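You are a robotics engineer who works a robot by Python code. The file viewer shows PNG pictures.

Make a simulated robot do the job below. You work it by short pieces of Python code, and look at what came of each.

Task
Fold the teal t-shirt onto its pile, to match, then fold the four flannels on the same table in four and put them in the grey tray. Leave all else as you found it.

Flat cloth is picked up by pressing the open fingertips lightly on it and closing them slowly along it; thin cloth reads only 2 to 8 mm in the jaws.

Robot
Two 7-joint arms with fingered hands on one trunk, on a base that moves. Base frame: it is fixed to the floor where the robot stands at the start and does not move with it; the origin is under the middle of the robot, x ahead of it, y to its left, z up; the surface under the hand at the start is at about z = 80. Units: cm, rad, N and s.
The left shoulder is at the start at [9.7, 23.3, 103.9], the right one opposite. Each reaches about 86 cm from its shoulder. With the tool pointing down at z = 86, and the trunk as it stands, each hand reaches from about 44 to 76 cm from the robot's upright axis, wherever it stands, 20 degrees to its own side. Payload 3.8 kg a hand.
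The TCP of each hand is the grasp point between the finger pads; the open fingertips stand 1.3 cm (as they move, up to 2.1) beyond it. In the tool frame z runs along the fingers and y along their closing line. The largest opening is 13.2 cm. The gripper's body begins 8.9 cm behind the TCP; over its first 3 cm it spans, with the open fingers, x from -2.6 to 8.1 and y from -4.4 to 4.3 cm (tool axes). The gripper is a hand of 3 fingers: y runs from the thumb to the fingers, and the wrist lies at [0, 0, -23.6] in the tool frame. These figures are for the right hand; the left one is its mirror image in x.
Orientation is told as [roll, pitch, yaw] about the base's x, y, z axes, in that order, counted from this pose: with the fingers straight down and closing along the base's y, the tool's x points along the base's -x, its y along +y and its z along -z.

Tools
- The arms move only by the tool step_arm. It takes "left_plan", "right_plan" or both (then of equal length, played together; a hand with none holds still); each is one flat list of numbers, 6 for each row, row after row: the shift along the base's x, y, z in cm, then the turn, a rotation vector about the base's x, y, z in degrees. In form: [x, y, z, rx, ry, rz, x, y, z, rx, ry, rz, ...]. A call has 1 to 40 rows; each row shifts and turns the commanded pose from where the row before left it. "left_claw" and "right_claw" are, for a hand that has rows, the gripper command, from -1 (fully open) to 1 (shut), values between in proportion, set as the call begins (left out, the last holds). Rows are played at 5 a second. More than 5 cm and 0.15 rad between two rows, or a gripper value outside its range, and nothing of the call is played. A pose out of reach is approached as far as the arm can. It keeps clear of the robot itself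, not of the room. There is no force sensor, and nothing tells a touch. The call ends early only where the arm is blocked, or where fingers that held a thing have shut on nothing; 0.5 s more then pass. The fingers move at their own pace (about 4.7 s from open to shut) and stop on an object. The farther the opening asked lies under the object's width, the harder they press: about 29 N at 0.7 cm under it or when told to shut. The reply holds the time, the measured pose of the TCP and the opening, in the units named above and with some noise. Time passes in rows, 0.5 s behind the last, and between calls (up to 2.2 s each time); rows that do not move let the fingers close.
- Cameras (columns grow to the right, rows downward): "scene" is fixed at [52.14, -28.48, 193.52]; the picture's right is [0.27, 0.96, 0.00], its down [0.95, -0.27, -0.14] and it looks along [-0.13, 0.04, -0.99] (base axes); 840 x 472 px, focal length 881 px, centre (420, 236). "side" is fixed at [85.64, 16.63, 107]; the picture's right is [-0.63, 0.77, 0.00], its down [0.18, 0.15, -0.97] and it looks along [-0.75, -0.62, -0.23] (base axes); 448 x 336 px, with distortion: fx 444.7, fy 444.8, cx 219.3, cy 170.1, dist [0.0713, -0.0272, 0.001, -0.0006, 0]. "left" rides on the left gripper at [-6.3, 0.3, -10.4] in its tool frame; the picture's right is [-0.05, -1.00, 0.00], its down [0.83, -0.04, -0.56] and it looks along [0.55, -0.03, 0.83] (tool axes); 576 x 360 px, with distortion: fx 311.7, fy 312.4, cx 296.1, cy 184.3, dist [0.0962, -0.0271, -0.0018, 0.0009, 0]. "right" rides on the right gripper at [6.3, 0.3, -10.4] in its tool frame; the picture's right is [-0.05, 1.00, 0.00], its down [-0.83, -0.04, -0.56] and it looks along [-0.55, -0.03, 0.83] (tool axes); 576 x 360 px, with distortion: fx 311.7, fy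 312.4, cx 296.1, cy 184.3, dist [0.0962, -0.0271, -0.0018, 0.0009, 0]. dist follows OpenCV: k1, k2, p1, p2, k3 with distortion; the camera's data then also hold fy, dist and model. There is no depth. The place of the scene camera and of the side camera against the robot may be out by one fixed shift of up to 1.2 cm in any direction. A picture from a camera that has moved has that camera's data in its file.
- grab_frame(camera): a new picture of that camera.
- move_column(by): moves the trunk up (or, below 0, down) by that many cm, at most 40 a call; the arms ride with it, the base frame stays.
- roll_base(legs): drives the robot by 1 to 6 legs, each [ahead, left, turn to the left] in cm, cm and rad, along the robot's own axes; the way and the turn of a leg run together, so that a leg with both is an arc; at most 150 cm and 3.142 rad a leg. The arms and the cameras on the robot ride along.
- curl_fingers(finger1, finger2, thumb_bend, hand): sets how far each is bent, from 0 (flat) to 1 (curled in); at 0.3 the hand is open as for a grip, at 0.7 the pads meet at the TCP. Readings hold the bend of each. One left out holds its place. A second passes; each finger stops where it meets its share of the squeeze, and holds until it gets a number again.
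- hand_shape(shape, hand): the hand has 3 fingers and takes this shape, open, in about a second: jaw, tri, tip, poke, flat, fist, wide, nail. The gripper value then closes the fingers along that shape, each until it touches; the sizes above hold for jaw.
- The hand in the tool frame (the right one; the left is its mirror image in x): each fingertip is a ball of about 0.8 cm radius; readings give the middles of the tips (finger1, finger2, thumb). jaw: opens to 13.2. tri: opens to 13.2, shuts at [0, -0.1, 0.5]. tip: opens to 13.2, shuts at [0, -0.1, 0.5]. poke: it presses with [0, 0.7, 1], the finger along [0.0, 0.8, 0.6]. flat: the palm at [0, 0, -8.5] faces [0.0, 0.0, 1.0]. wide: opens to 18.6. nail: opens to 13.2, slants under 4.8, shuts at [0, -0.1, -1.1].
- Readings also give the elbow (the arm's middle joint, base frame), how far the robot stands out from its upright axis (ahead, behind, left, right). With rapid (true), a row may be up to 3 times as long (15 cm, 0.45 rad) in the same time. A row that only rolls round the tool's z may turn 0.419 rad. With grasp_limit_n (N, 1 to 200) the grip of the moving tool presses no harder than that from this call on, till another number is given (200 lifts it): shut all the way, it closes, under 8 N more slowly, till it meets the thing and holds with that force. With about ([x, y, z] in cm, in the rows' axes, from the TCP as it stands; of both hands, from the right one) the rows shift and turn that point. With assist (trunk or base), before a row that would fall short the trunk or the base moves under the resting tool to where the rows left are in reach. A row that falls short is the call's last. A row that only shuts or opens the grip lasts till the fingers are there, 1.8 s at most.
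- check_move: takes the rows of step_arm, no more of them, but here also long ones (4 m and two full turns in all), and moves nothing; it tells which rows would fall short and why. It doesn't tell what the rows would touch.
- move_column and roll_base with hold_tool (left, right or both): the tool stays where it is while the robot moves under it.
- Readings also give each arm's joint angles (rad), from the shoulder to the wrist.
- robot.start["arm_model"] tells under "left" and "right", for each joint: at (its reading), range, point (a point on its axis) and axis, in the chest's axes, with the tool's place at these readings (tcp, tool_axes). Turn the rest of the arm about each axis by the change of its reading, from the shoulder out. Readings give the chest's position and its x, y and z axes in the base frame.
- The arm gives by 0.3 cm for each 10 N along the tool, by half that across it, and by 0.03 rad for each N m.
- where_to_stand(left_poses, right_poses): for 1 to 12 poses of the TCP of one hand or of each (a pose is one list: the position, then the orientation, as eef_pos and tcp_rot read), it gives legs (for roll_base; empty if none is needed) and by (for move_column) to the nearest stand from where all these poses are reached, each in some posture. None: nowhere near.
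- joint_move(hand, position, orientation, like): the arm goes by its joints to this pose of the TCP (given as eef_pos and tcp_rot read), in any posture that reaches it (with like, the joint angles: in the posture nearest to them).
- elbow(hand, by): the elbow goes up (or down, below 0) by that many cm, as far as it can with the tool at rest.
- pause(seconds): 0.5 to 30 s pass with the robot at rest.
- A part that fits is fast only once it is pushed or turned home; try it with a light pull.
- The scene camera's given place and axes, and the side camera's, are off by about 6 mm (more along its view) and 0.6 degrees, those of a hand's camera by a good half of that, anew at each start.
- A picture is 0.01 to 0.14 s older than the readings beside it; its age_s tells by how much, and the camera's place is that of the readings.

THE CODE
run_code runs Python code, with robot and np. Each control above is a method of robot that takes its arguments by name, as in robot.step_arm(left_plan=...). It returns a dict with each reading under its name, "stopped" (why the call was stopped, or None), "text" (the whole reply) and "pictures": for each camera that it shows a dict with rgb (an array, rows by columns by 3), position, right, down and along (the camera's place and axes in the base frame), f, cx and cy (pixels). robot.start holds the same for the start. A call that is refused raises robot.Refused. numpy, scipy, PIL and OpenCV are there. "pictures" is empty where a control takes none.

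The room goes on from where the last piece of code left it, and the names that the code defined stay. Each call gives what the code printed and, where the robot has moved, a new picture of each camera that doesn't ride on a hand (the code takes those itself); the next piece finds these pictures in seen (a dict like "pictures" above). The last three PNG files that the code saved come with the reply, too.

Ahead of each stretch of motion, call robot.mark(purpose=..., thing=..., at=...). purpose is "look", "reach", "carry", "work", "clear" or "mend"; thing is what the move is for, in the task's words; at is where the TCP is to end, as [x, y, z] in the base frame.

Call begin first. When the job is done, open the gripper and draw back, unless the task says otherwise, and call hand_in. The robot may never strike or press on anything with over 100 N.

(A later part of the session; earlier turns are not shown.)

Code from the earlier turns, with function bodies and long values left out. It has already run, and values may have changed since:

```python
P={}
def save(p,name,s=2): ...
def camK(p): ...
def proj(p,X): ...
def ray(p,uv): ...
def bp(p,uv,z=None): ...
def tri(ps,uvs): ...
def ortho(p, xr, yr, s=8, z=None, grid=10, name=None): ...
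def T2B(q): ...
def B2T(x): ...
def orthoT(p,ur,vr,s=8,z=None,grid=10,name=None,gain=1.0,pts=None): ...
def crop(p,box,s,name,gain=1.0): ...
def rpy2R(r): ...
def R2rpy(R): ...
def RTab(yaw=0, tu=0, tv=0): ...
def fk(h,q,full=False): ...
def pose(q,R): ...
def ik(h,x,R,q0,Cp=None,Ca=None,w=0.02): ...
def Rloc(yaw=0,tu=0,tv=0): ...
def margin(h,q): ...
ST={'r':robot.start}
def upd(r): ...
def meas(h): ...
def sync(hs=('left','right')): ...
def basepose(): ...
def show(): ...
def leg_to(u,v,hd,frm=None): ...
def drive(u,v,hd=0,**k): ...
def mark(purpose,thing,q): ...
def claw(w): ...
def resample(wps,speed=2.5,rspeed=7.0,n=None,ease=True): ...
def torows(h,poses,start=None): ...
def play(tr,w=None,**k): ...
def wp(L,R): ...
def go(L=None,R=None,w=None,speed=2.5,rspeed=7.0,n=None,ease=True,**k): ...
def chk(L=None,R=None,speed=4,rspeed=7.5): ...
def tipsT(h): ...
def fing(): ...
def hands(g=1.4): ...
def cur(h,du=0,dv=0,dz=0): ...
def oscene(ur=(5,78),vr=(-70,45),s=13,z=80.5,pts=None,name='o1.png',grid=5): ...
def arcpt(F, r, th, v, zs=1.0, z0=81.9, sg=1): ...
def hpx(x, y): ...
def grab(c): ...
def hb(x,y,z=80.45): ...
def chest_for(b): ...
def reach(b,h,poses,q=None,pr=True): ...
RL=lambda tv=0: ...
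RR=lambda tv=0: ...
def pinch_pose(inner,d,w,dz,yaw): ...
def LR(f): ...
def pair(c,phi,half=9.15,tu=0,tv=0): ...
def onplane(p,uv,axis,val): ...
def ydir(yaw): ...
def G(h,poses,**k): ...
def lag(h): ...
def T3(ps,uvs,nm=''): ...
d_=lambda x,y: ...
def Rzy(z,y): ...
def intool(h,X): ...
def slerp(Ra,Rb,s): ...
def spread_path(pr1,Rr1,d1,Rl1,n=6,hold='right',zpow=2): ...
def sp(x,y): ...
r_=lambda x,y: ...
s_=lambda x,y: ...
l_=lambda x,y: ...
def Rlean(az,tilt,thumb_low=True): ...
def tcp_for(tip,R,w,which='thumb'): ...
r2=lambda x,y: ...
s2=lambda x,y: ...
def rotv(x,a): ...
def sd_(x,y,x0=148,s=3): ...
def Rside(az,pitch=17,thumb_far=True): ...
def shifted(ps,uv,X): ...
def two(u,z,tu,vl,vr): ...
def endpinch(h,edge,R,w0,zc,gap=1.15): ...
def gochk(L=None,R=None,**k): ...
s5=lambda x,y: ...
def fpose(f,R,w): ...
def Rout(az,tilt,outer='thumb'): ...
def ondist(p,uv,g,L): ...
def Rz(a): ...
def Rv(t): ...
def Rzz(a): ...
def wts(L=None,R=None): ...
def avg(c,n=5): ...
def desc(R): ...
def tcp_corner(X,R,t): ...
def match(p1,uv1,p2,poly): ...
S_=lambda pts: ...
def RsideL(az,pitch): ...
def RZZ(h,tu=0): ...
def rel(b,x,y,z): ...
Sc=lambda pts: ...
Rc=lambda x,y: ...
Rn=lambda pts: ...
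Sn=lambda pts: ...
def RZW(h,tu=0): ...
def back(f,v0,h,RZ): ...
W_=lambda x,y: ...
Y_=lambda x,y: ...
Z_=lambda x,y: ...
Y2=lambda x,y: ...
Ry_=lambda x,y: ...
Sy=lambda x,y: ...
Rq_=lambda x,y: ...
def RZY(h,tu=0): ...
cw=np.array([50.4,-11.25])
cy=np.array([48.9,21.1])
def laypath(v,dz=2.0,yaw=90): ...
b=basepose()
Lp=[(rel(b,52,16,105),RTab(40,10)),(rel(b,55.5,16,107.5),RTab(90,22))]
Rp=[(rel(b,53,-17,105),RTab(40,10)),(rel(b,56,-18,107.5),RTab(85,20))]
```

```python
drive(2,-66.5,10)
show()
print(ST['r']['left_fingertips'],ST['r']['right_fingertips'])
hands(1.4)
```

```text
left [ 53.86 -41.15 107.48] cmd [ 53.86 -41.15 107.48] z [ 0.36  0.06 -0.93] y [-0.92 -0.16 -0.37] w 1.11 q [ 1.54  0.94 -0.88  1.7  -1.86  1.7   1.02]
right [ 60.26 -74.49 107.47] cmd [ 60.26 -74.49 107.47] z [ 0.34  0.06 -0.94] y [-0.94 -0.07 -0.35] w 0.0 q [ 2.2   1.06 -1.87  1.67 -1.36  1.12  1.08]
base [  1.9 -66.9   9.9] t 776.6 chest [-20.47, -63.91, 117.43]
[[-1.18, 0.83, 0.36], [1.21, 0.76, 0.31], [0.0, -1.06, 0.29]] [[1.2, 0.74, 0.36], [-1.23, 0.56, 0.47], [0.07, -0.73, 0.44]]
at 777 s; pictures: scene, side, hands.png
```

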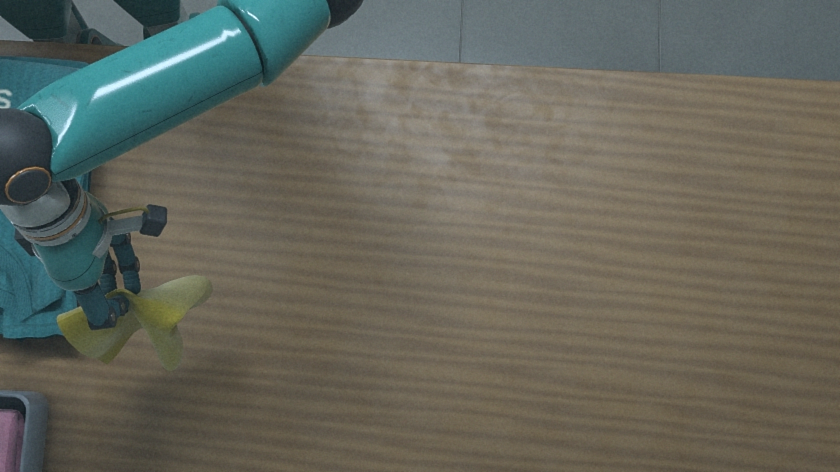

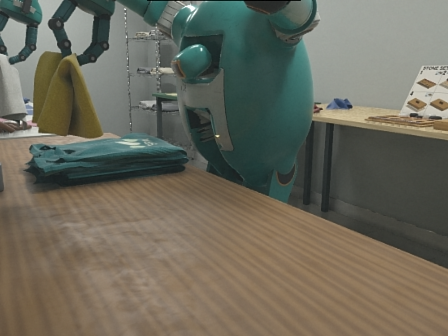

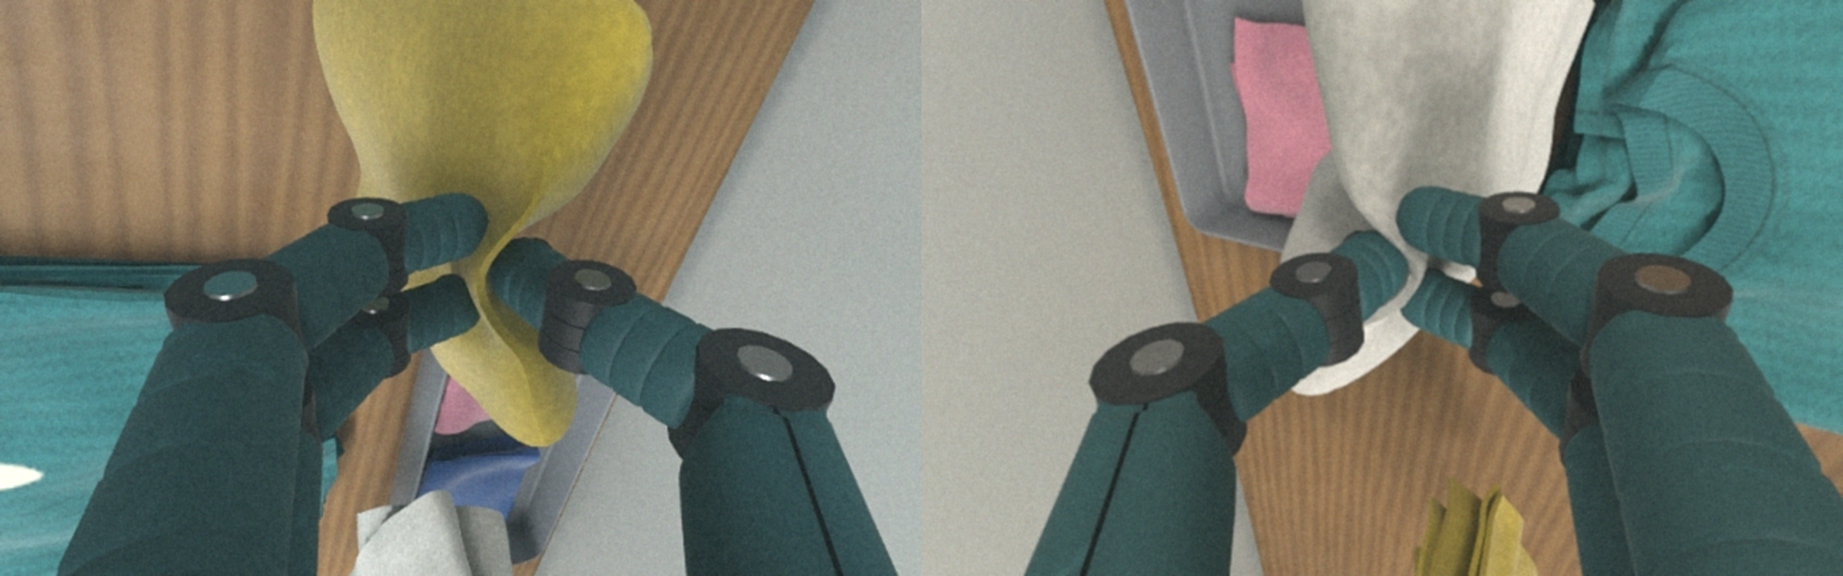

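```python
crop(P['left'],(190,200,420,360),6,'c1.png',1.3)
crop(grab('side'),(0,0,160,200),6,'c2.png',1.5)
print('pink far-left',hb(1245,208,81.3),'pink far right',hb(1233,18,81.3),'tray rim far-left',hb(1186,228,86.4),hb(1128,5,86.4))
print('L: blue',hb(540,450,81.3),hb(425,462,81.8),'rim',hb(545,545,86.4),hb(615,392,86.4),hb(390,505,86.4),hb(425,375,86.4))
```

```text
pink far-left [ 84.64 -58.71  81.3 ] pink far right [ 82.47 -74.35  81.3 ] tray rim far-left [ 87.23 -58.65  86.4 ] [ 86.75 -75.32  86.4 ]
L: blue [ 83.55 -82.37  81.3 ] [ 67.37 -80.22  81.8 ] rim [ 85.48 -95.01  86.4 ] [ 85.75 -68.14  86.4 ] [ 62.19 -79.85  86.4 ] [ 62.96 -63.18  86.4 ]
at 779 s; pictures: c1.png, c2.png
```

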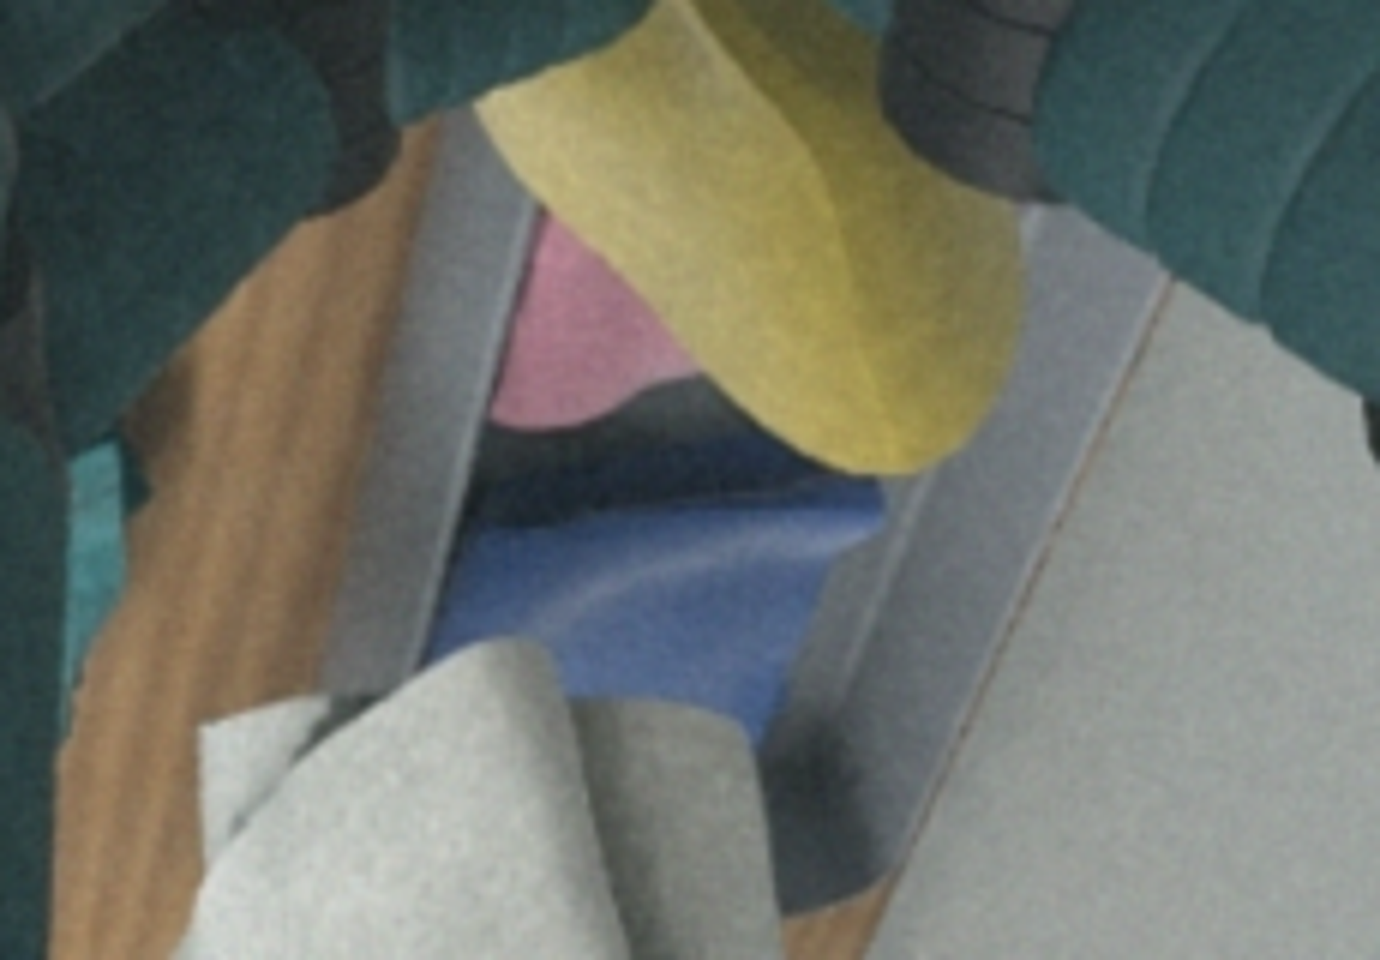

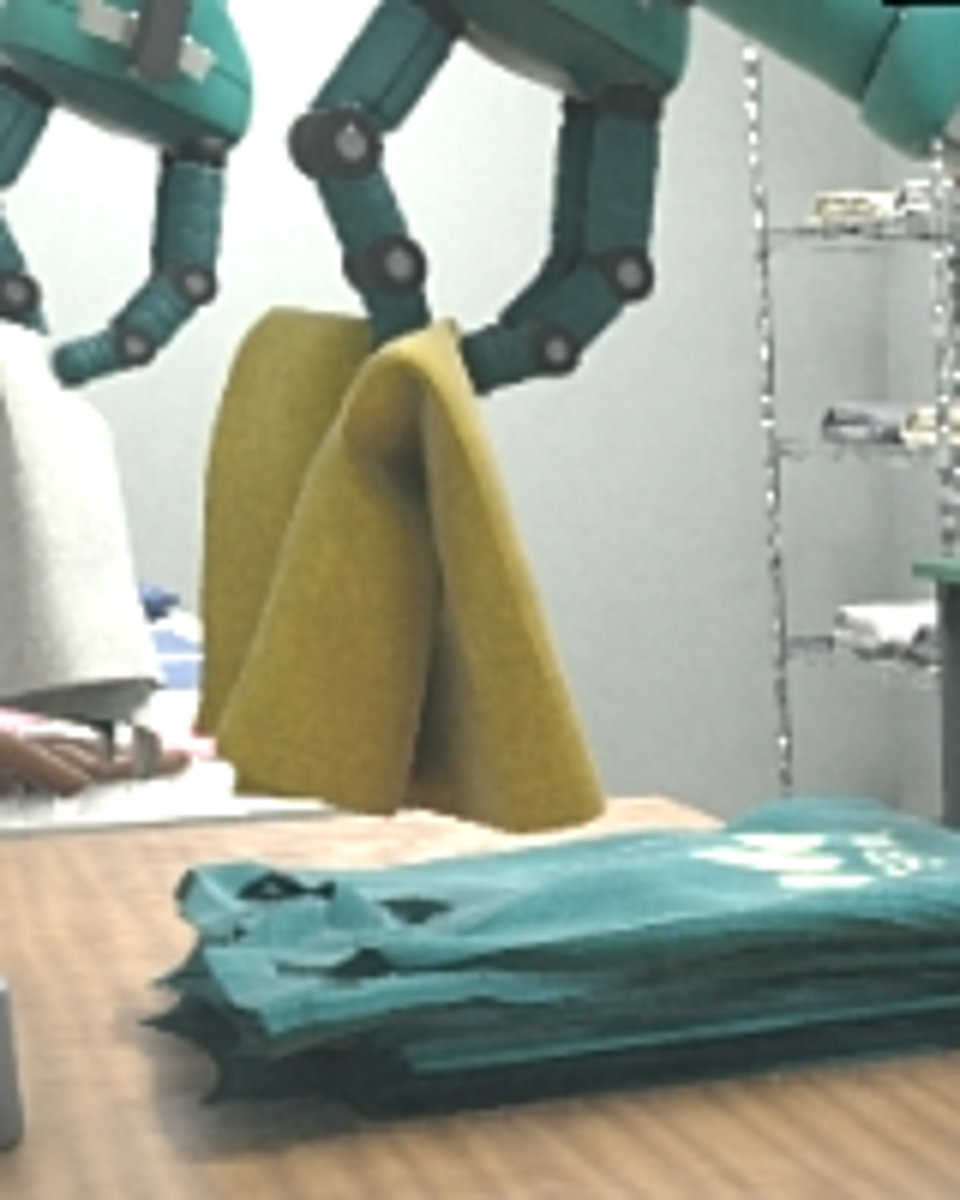

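```python
Rp=[((70,-81.5,105),RTab(98,27)),((75.5,-83.5,100.5),RTab(100,32)),((77.5,-84,97.7),RTab(100,35)),((82.3,-85.3,96.9),RTab(95,38)),((83.4,-86.2,96.2),RTab(90,38))]
mark('carry','white flannel',(70.7,-86,88.2))
r=gochk(None,Rp,speed=2.0,rspeed=5)
show()
print(ST['r']['right_fingertips'])
hands(1.4)
```

```text
every row is in reach
right fingertips at the last pose, as now bent (base frame): [[50.7, -109.4, 95.5], [51.6, -107.2, 95.4], [52.1, -108.7, 96.3]]
left [ 53.85 -41.1  107.47] cmd [ 53.86 -41.15 107.48] z [ 0.36  0.06 -0.93] y [-0.92 -0.16 -0.37] w 1.11 q [ 1.53  0.94 -0.88  1.7  -1.86  1.7   1.01]
right [ 83.4  -86.19  96.23] cmd [ 83.4 -86.2  96.2] z [ 0.61  0.   -0.79] y [-0.79 -0.   -0.61] w 0.0 q [ 1.73  0.8  -1.83  0.76 -1.47  0.72  0.61]
base [  1.9 -66.9   9.9] t 783.0 chest [-20.52, -63.83, 117.5]
[[1.2, 0.74, 0.36], [-1.23, 0.56, 0.47], [0.07, -0.73, 0.44]]
at 783 s; pictures: scene, side, hands.png
```

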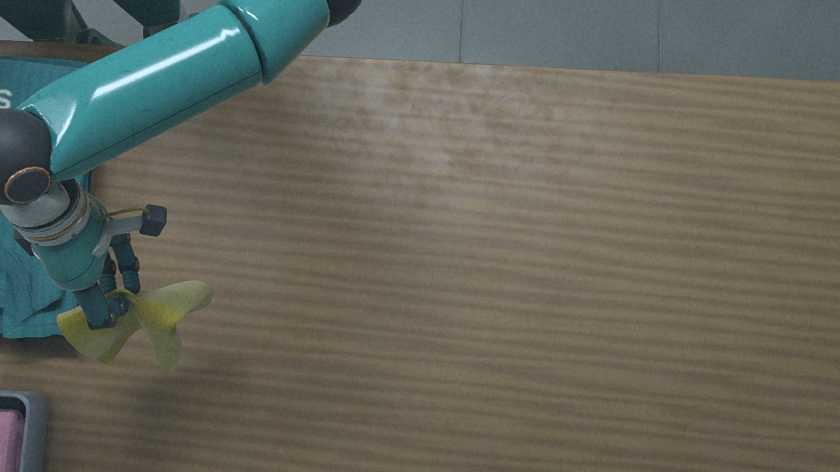

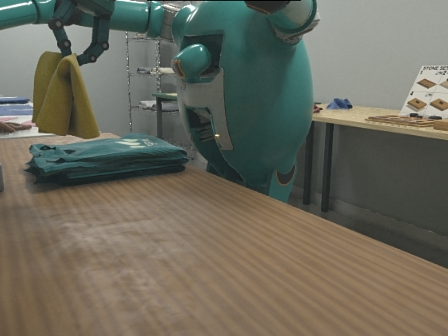

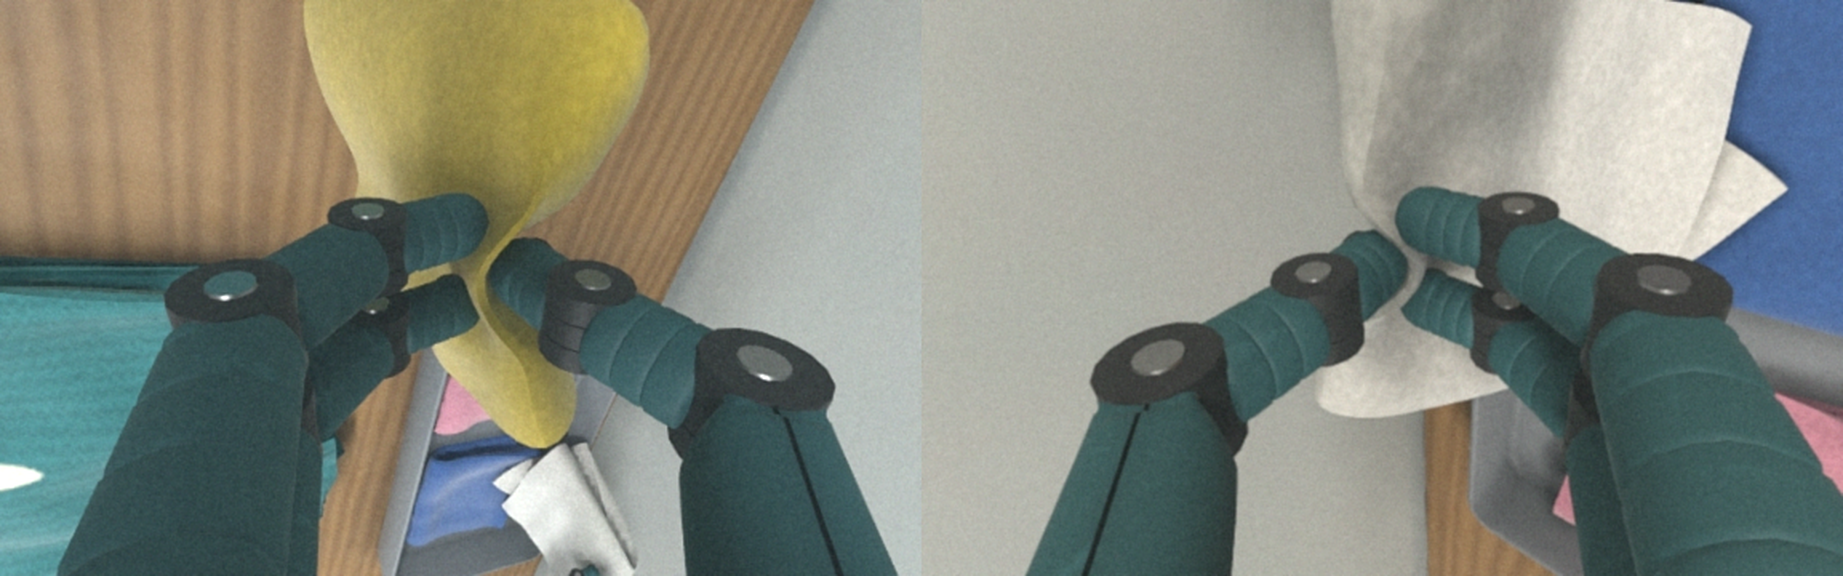

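```python
avg('left',4)
crop(P['left'],(230,250,420,360),8,'c1.png',1.2)
T3([P['left'],P['right']],[hpx(493,483)[1],hpx(1787,187)[1]],'corner a')
T3([P['left'],P['right']],[hpx(502,505)[1],hpx(1750,25)[1]],'corner b')
print(hb(1787,187,82),hb(1750,25,83),hb(493,483,82))
```

```text
corner a [ 76.8 -84.9  82.8] [0.08 0.08]
corner b [ 79.3 -89.8  82.9] [0.08 0.08]
[ 76.88 -84.61  82.  ] [ 79.39 -89.75  83.  ] [ 77.42 -86.19  82.  ]
at 783 s; pictures: c1.png
```

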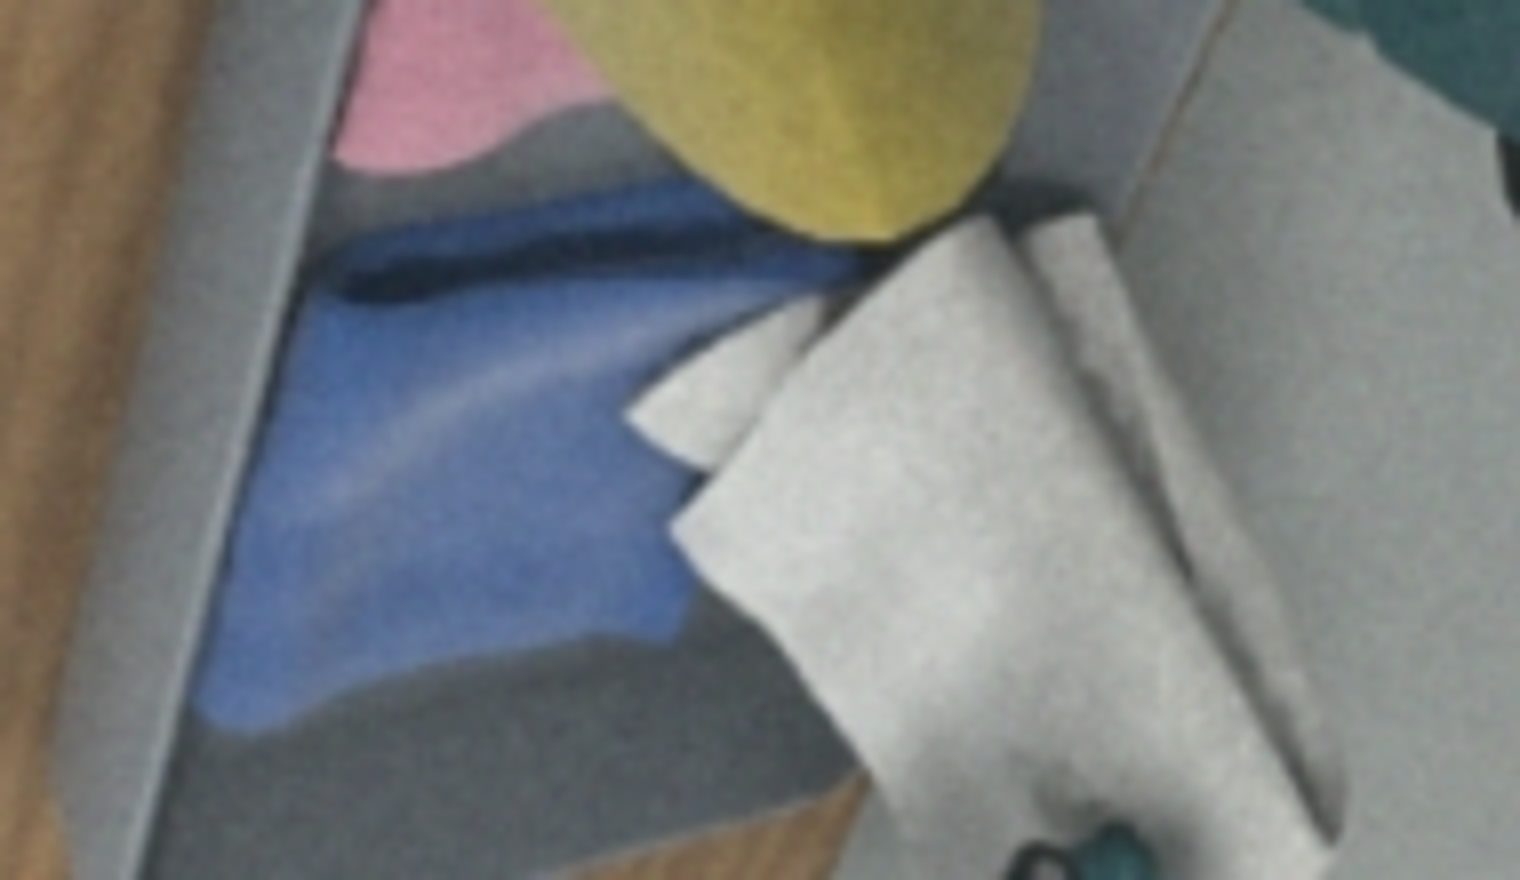

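```python
mark('mend','white flannel',(82.6,-86.2,99.8))
r=gochk(None,[((82.6,-86.2,99.8),RTab(90,33))],speed=1.0,rspeed=3)
show()
print(ST['r']['right_fingertips'])
hands(1.3)
avg('left',4)
crop(P['left'],(230,250,420,360),8,'c1.png',1.2)
```

```text
every row is in reach
right fingertips at the last pose, as now bent (base frame): [[49.8, -109.1, 99.1], [50.7, -106.9, 99.1], [51.3, -108.4, 99.9]]
left [ 53.85 -41.11 107.46] cmd [ 53.86 -41.15 107.48] z [ 0.36  0.06 -0.93] y [-0.92 -0.16 -0.37] w 1.11 q [ 1.53  0.94 -0.88  1.7  -1.86  1.7   1.01]
right [ 82.56 -86.19  99.89] cmd [ 82.6 -86.2  99.8] z [ 0.55  0.   -0.84] y [-0.84 -0.   -0.55] w 0.0 q [ 1.78  0.79 -1.78  0.7  -1.38  0.88  0.49]
base [  1.9 -66.9   9.9] t 784.8 chest [-20.52, -63.83, 117.5]
[[1.2, 0.74, 0.36], [-1.23, 0.56, 0.47], [0.07, -0.73, 0.44]]
at 786 s; pictures: scene, side, hands.png, c1.png
```

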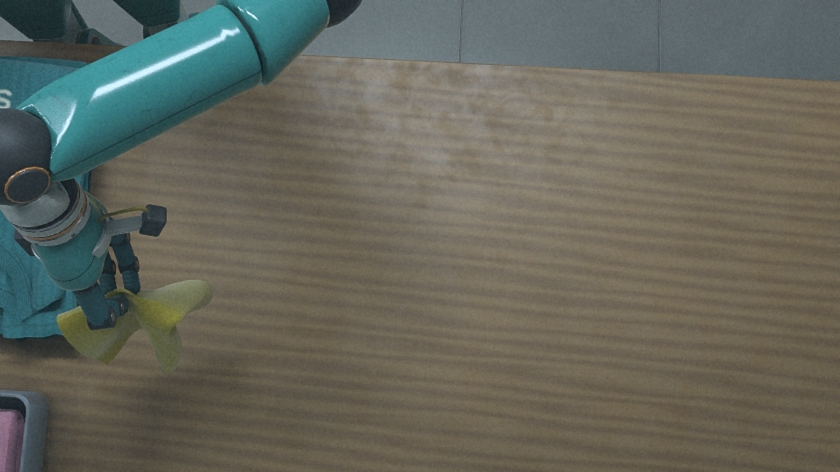

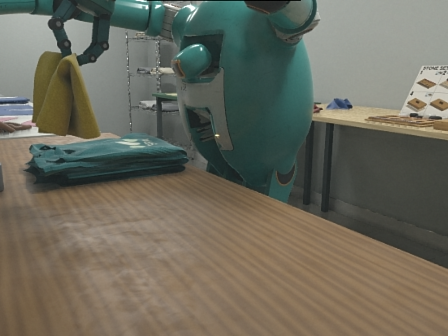

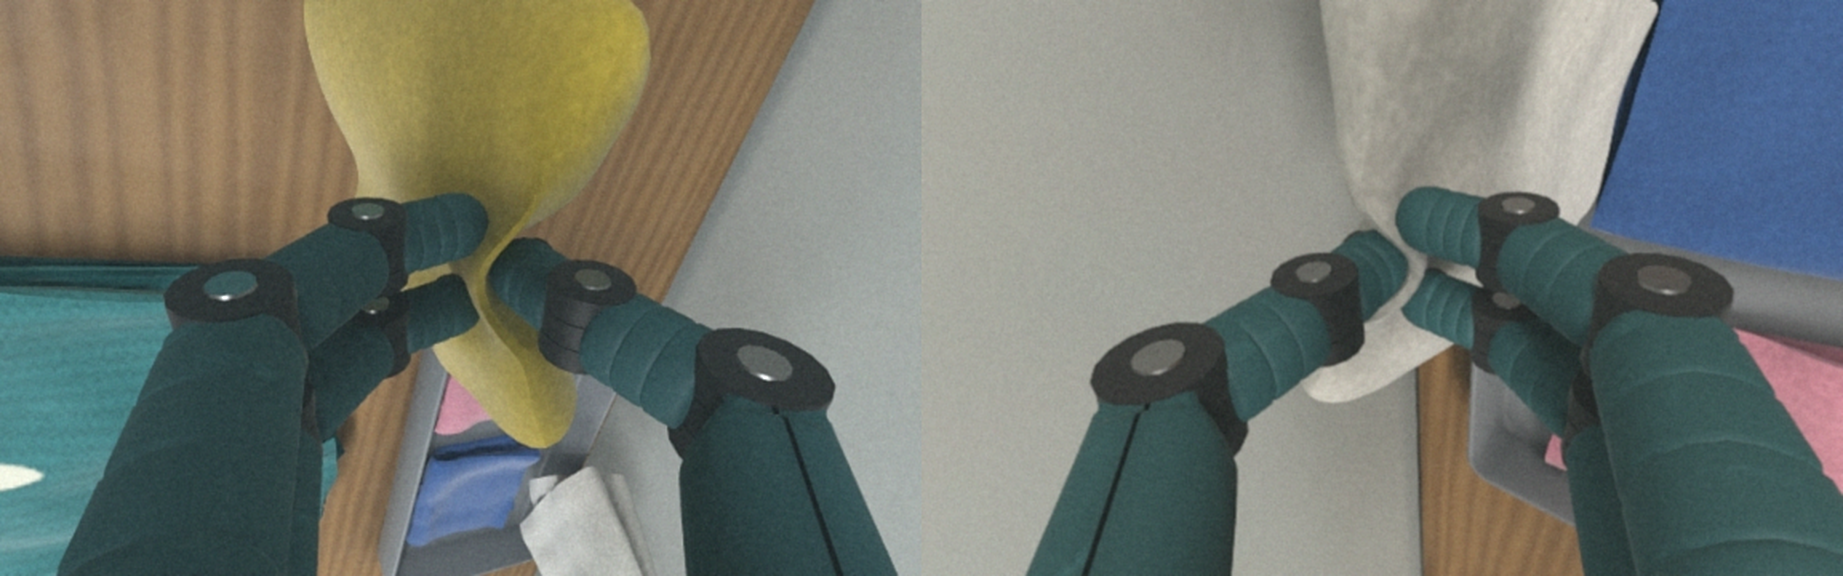

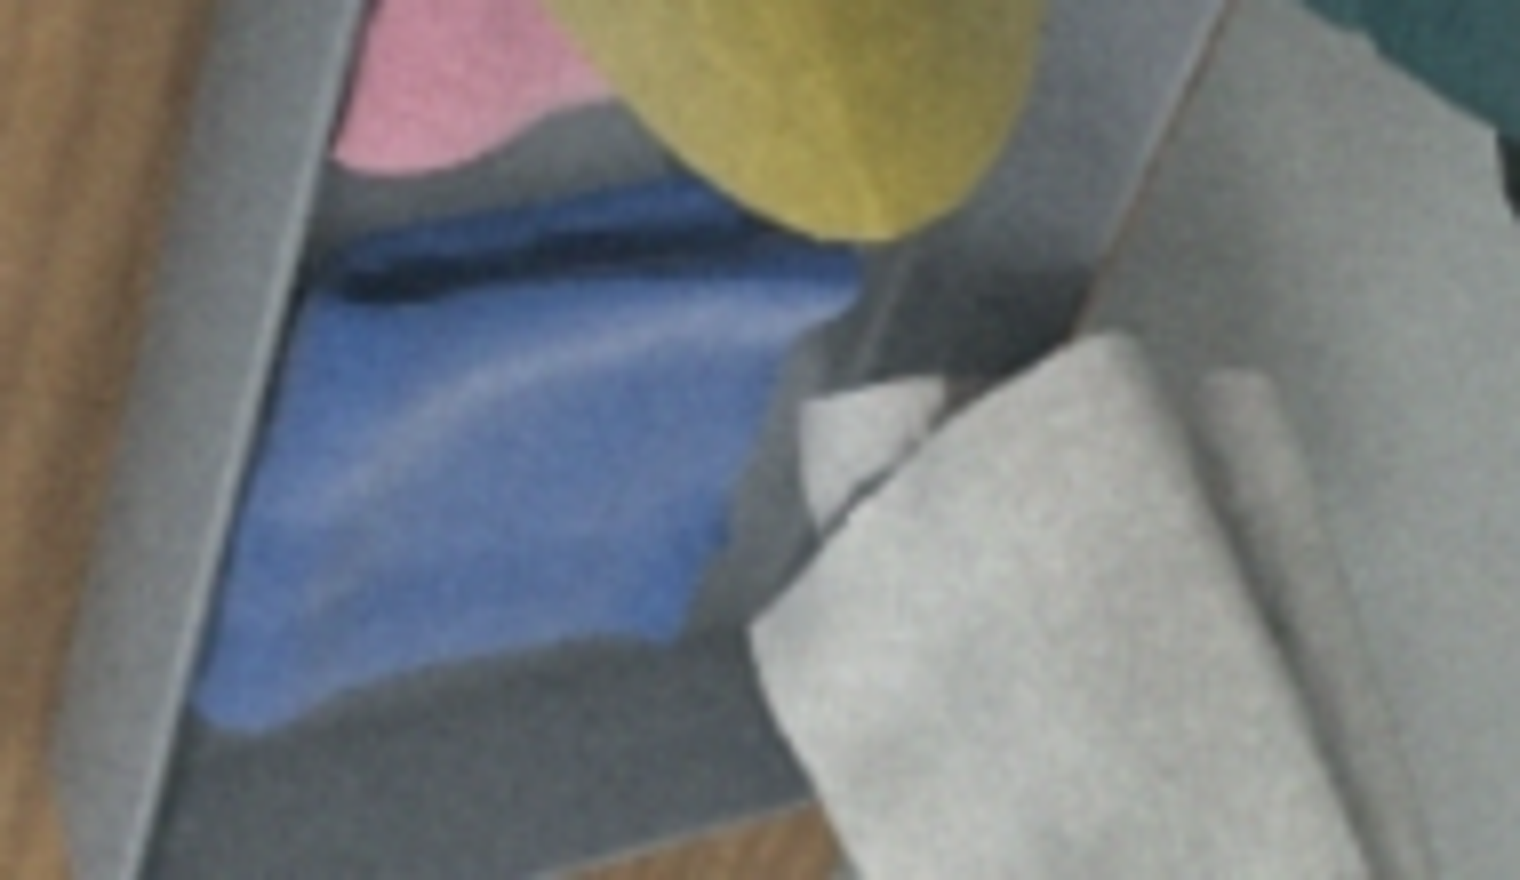

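```python
Xb=T3([P['left'],P['right']],[(323.75,328.5),hpx(1657,3)[1]],'corner b')
t=meas('right')[0]
def onsphere(p,uv,c0,rad):
    c,v=ray(p,uv);c=B2T(c);v=B2T(v[0]);d=c-c0
    bq=d@v;cq=d@d-rad**2;D=bq*bq-cq
    if D<0: return ('miss',(c-bq*v).round(1),round(np.sqrt(d@d-bq*bq),1))
    return [(c+v*(-bq+s*np.sqrt(D))).round(1).tolist() for s in (-1,1)]
rad=np.linalg.norm(Xb-t);print(rad)
for nm,uv in [('a',(330.2,300.2)),('fold fingerside',(369.4,291.6)),('flute',(388.5,296.5))]:
    print(nm,onsphere(P['left'],uv,t,rad),onsphere(P['left'],uv,t,14.3))
    print('   ',[onplane(P['left'],uv,2,z).tolist() for z in (85,86,87,88,89)])
```

```text
corner b [ 80.5 -90.4  85.7] [0.08 0.08]
14.973947743686177
a ('miss', array([ 78.2, -80.1,  86.7]), np.float64(15.1)) ('miss', array([ 78.2, -80.1,  86.7]), np.float64(15.1))
    [[79.9, -82.7, 85.0], [78.9, -81.2, 86.0], [78.0, -79.7, 87.0], [77.0, -78.2, 88.0], [76.0, -76.8, 89.0]]
fold fingerside [[82.5, -74.8, 90.2], [86.3, -79.1, 87.2]] ('miss', array([ 84.4, -77. ,  88.7]), np.float64(14.6))
    [[89.1, -82.4, 85.0], [87.9, -80.9, 86.0], [86.6, -79.5, 87.0], [85.3, -78.0, 88.0], [84.1, -76.5, 89.0]]
flute [[83.8, -73.0, 92.9], [90.0, -79.6, 88.7]] [[85.4, -74.8, 91.8], [88.3, -77.9, 89.8]]
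    [[95.3, -85.4, 85.0], [93.9, -83.8, 86.0], [92.4, -82.2, 87.0], [91.0, -80.7, 88.0], [89.5, -79.1, 89.0]]
at 786 s; pictures: none, as the robot has not moved
```

```python
avg('side',4);avg('scene',4);avg('right',3)
crop(P['side'],(15,35,125,150),8,'c1.png',1.6)
crop(P['scene'],(40,255,230,385),6,'c2.png',1.7)
crop(P['right'],(200,0,520,220),4,'c3.png',1.1)
```

```text
at 787 s; pictures: c1.png, c2.png, c3.png
```

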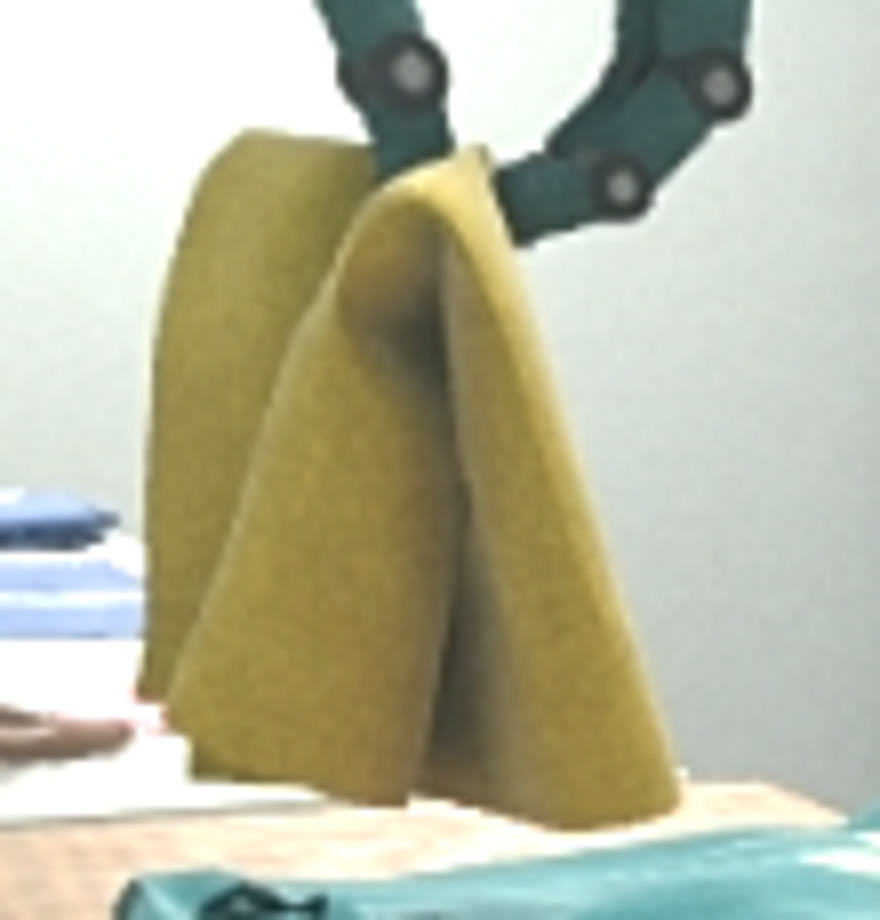

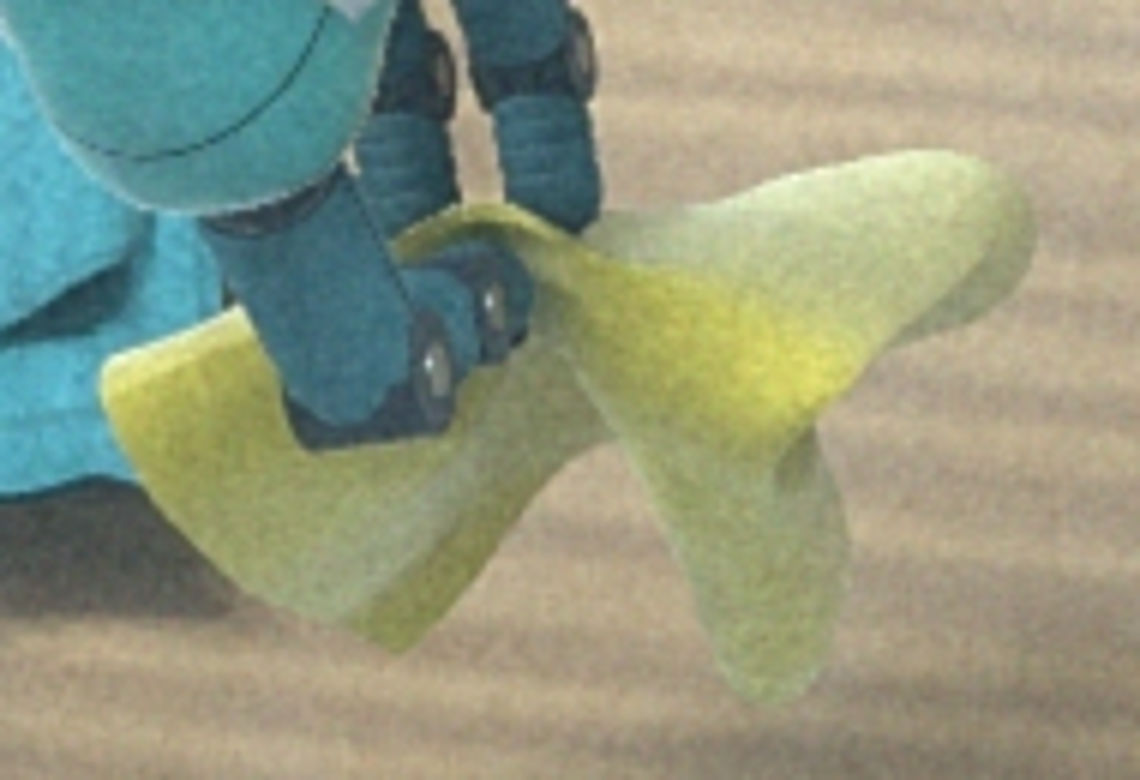

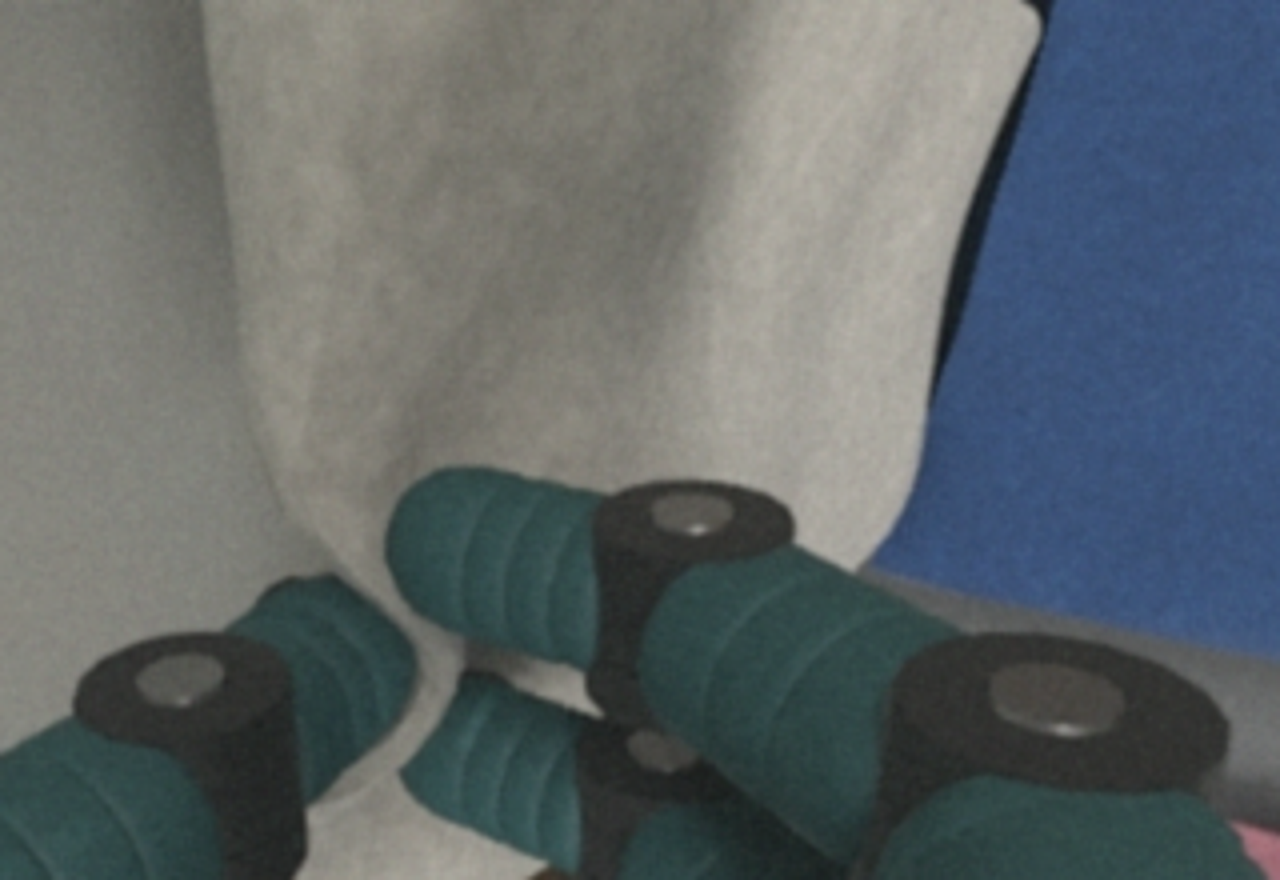

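```python
sd,sc=P['side'],P['scene']
T3([sd,sc],[(15+140/8,35+700/8),(40+400/6,255+652/6)],'open outer thumb')
T3([sd,sc],[(15+170/8,35+725/8),(40+745/6,255+700/6)],'flute tip')
T3([sd,sc],[(15+678/8,35+805/8),(40+950/6,255+152/6)],'finger fold a')
T3([sd,sc],[(15+560/8,35+828/8),(40+1020/6,255+260/6)],'finger fold b')
T3([sd,sc],[(15+245/8,35+130/8),(40+102/6,255+375/6)],'ridge open end')
print(onplane(sd,(15+192/8,35+778/8),1,-46.5),onplane(sd,(15+405/8,35+805/8),1,-36.5))
print(meas('left')[0])
```

```text
open outer thumb [ 61.1 -45.1  96.5] [0.2 0.2]
flute tip [ 61.6 -38.7  96.7] [0.18 0.18]
finger fold a [ 51.4 -36.5  94.5] [0.28 0.28]
finger fold b [ 53.9 -35.2  94.4] [0.81 0.81]
ridge open end [ 57.1 -45.9 109.2] [0.59 0.59]
[ 60.1 -46.5  94.5] [ 57.6 -36.5  95. ]
[ 53.84762107 -41.11386877 107.46      ]
at 787 s; pictures: none, as the robot has not moved
```

```python
b=basepose()
mark('mend','white flannel',rel(b,56,-18,108.5))
r=gochk(None,[((76,-84,106),RTab(92,27)),(rel(b,56,-18,108.5),RTab(95,12))],speed=2.0,rspeed=4)
if r:
    mark('carry','yellow flannel',(70.7,-68,88.2))
    drive(2,-78,-10)
show()
print(ST['r']['left_fingertips'],ST['r']['right_fingertips'])
hands(1.3)
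```

```text
every row is in reach
right fingertips at the last pose, as now bent (base frame): [[32.1, -91.4, 108.0], [32.8, -89.1, 107.9], [33.7, -90.5, 108.3]]
left [ 59.58 -71.05 107.45] cmd [ 59.58 -71.05 107.45] z [ 0.36 -0.06 -0.93] y [-0.92  0.16 -0.37] w 1.11 q [ 1.54  0.94 -0.87  1.71 -1.85  1.71  1.02]
right [  54.14 -105.06  108.52] cmd [  54.14 -105.06  108.52] z [ 0.19 -0.07 -0.98] y [-0.95  0.25 -0.2 ] w 0.0 q [ 2.16  1.   -1.8   1.49 -1.24  1.32  0.93]
base [  1.8 -77.5  -9.9] t 793.3 chest [-23.72, -73.98, 117.36]
[[-1.18, 0.83, 0.36], [1.23, 0.66, 0.34], [0.0, -1.06, 0.29]] [[1.2, 0.74, 0.36], [-1.29, 0.73, 0.51], [0.07, -0.73, 0.44]]
at 794 s; pictures: scene, side, hands.png
```

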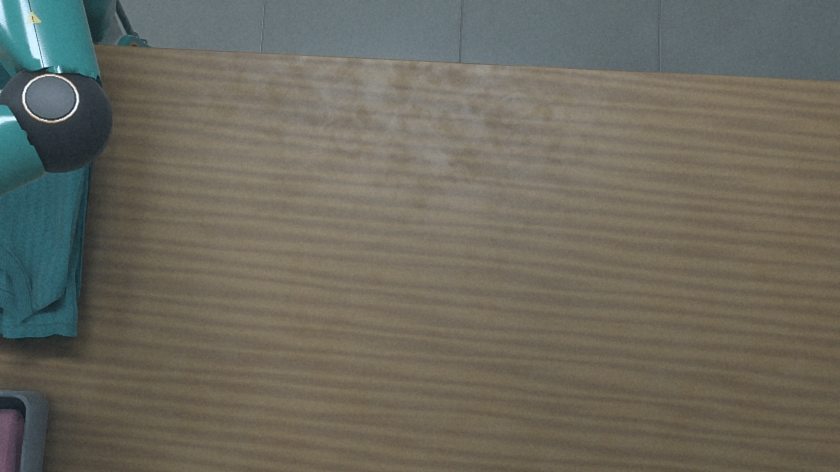

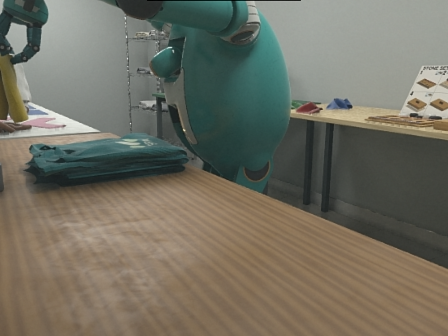

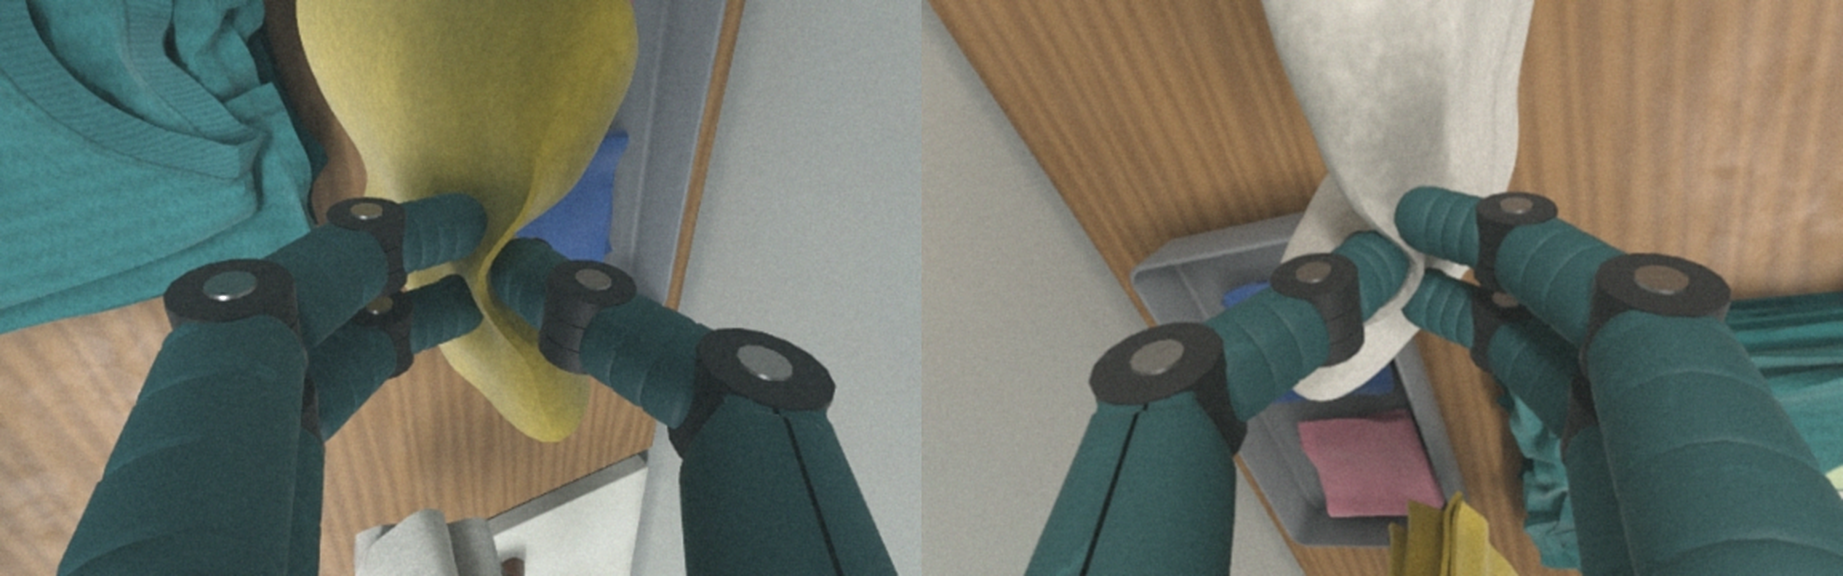

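```python
avg('right',4);avg('left',3)
crop(P['right'],(190,230,420,360),7,'c1.png',1.5)
for z in (81,82,83):
    print(z,'pink',[hb(*p,z).tolist() for p in [(1298,424),(1408,412),(1330,515),(1440,505)]])
print('rim',[hb(*p,86.4).tolist() for p in [(1300,545),(1245,460),(1135,272),(1420,380),(1455,490)]])
print('left cam far rim',[hb(*p,86.4).tolist() for p in [(725,5),(690,200),(668,300)]],'blue',hb(627,132,83),hb(611,250,81.5))
```

```text
81 pink [[82.41, -73.5, 81.0], [68.56, -74.05, 81.0], [84.79, -56.93, 81.0], [69.1, -58.71, 81.0]]
82 pink [[81.56, -74.48, 82.0], [68.07, -75.01, 82.0], [83.87, -58.34, 82.0], [68.6, -60.08, 82.0]]
83 pink [[80.7, -75.45, 83.0], [67.58, -75.97, 83.0], [82.95, -59.75, 83.0], [68.09, -61.44, 83.0]]
rim [[86.16, -58.97, 86.4], [86.46, -74.12, 86.4], [85.26, -97.95, 86.4], [63.71, -82.87, 86.4], [64.21, -68.38, 86.4]]
left cam far rim [[85.99, -71.59, 86.4], [86.25, -85.82, 86.4], [85.76, -96.48, 86.4]] blue [ 81.82 -79.89  83.  ] [ 82.32 -92.19  81.5 ]
at 796 s; pictures: c1.png
```

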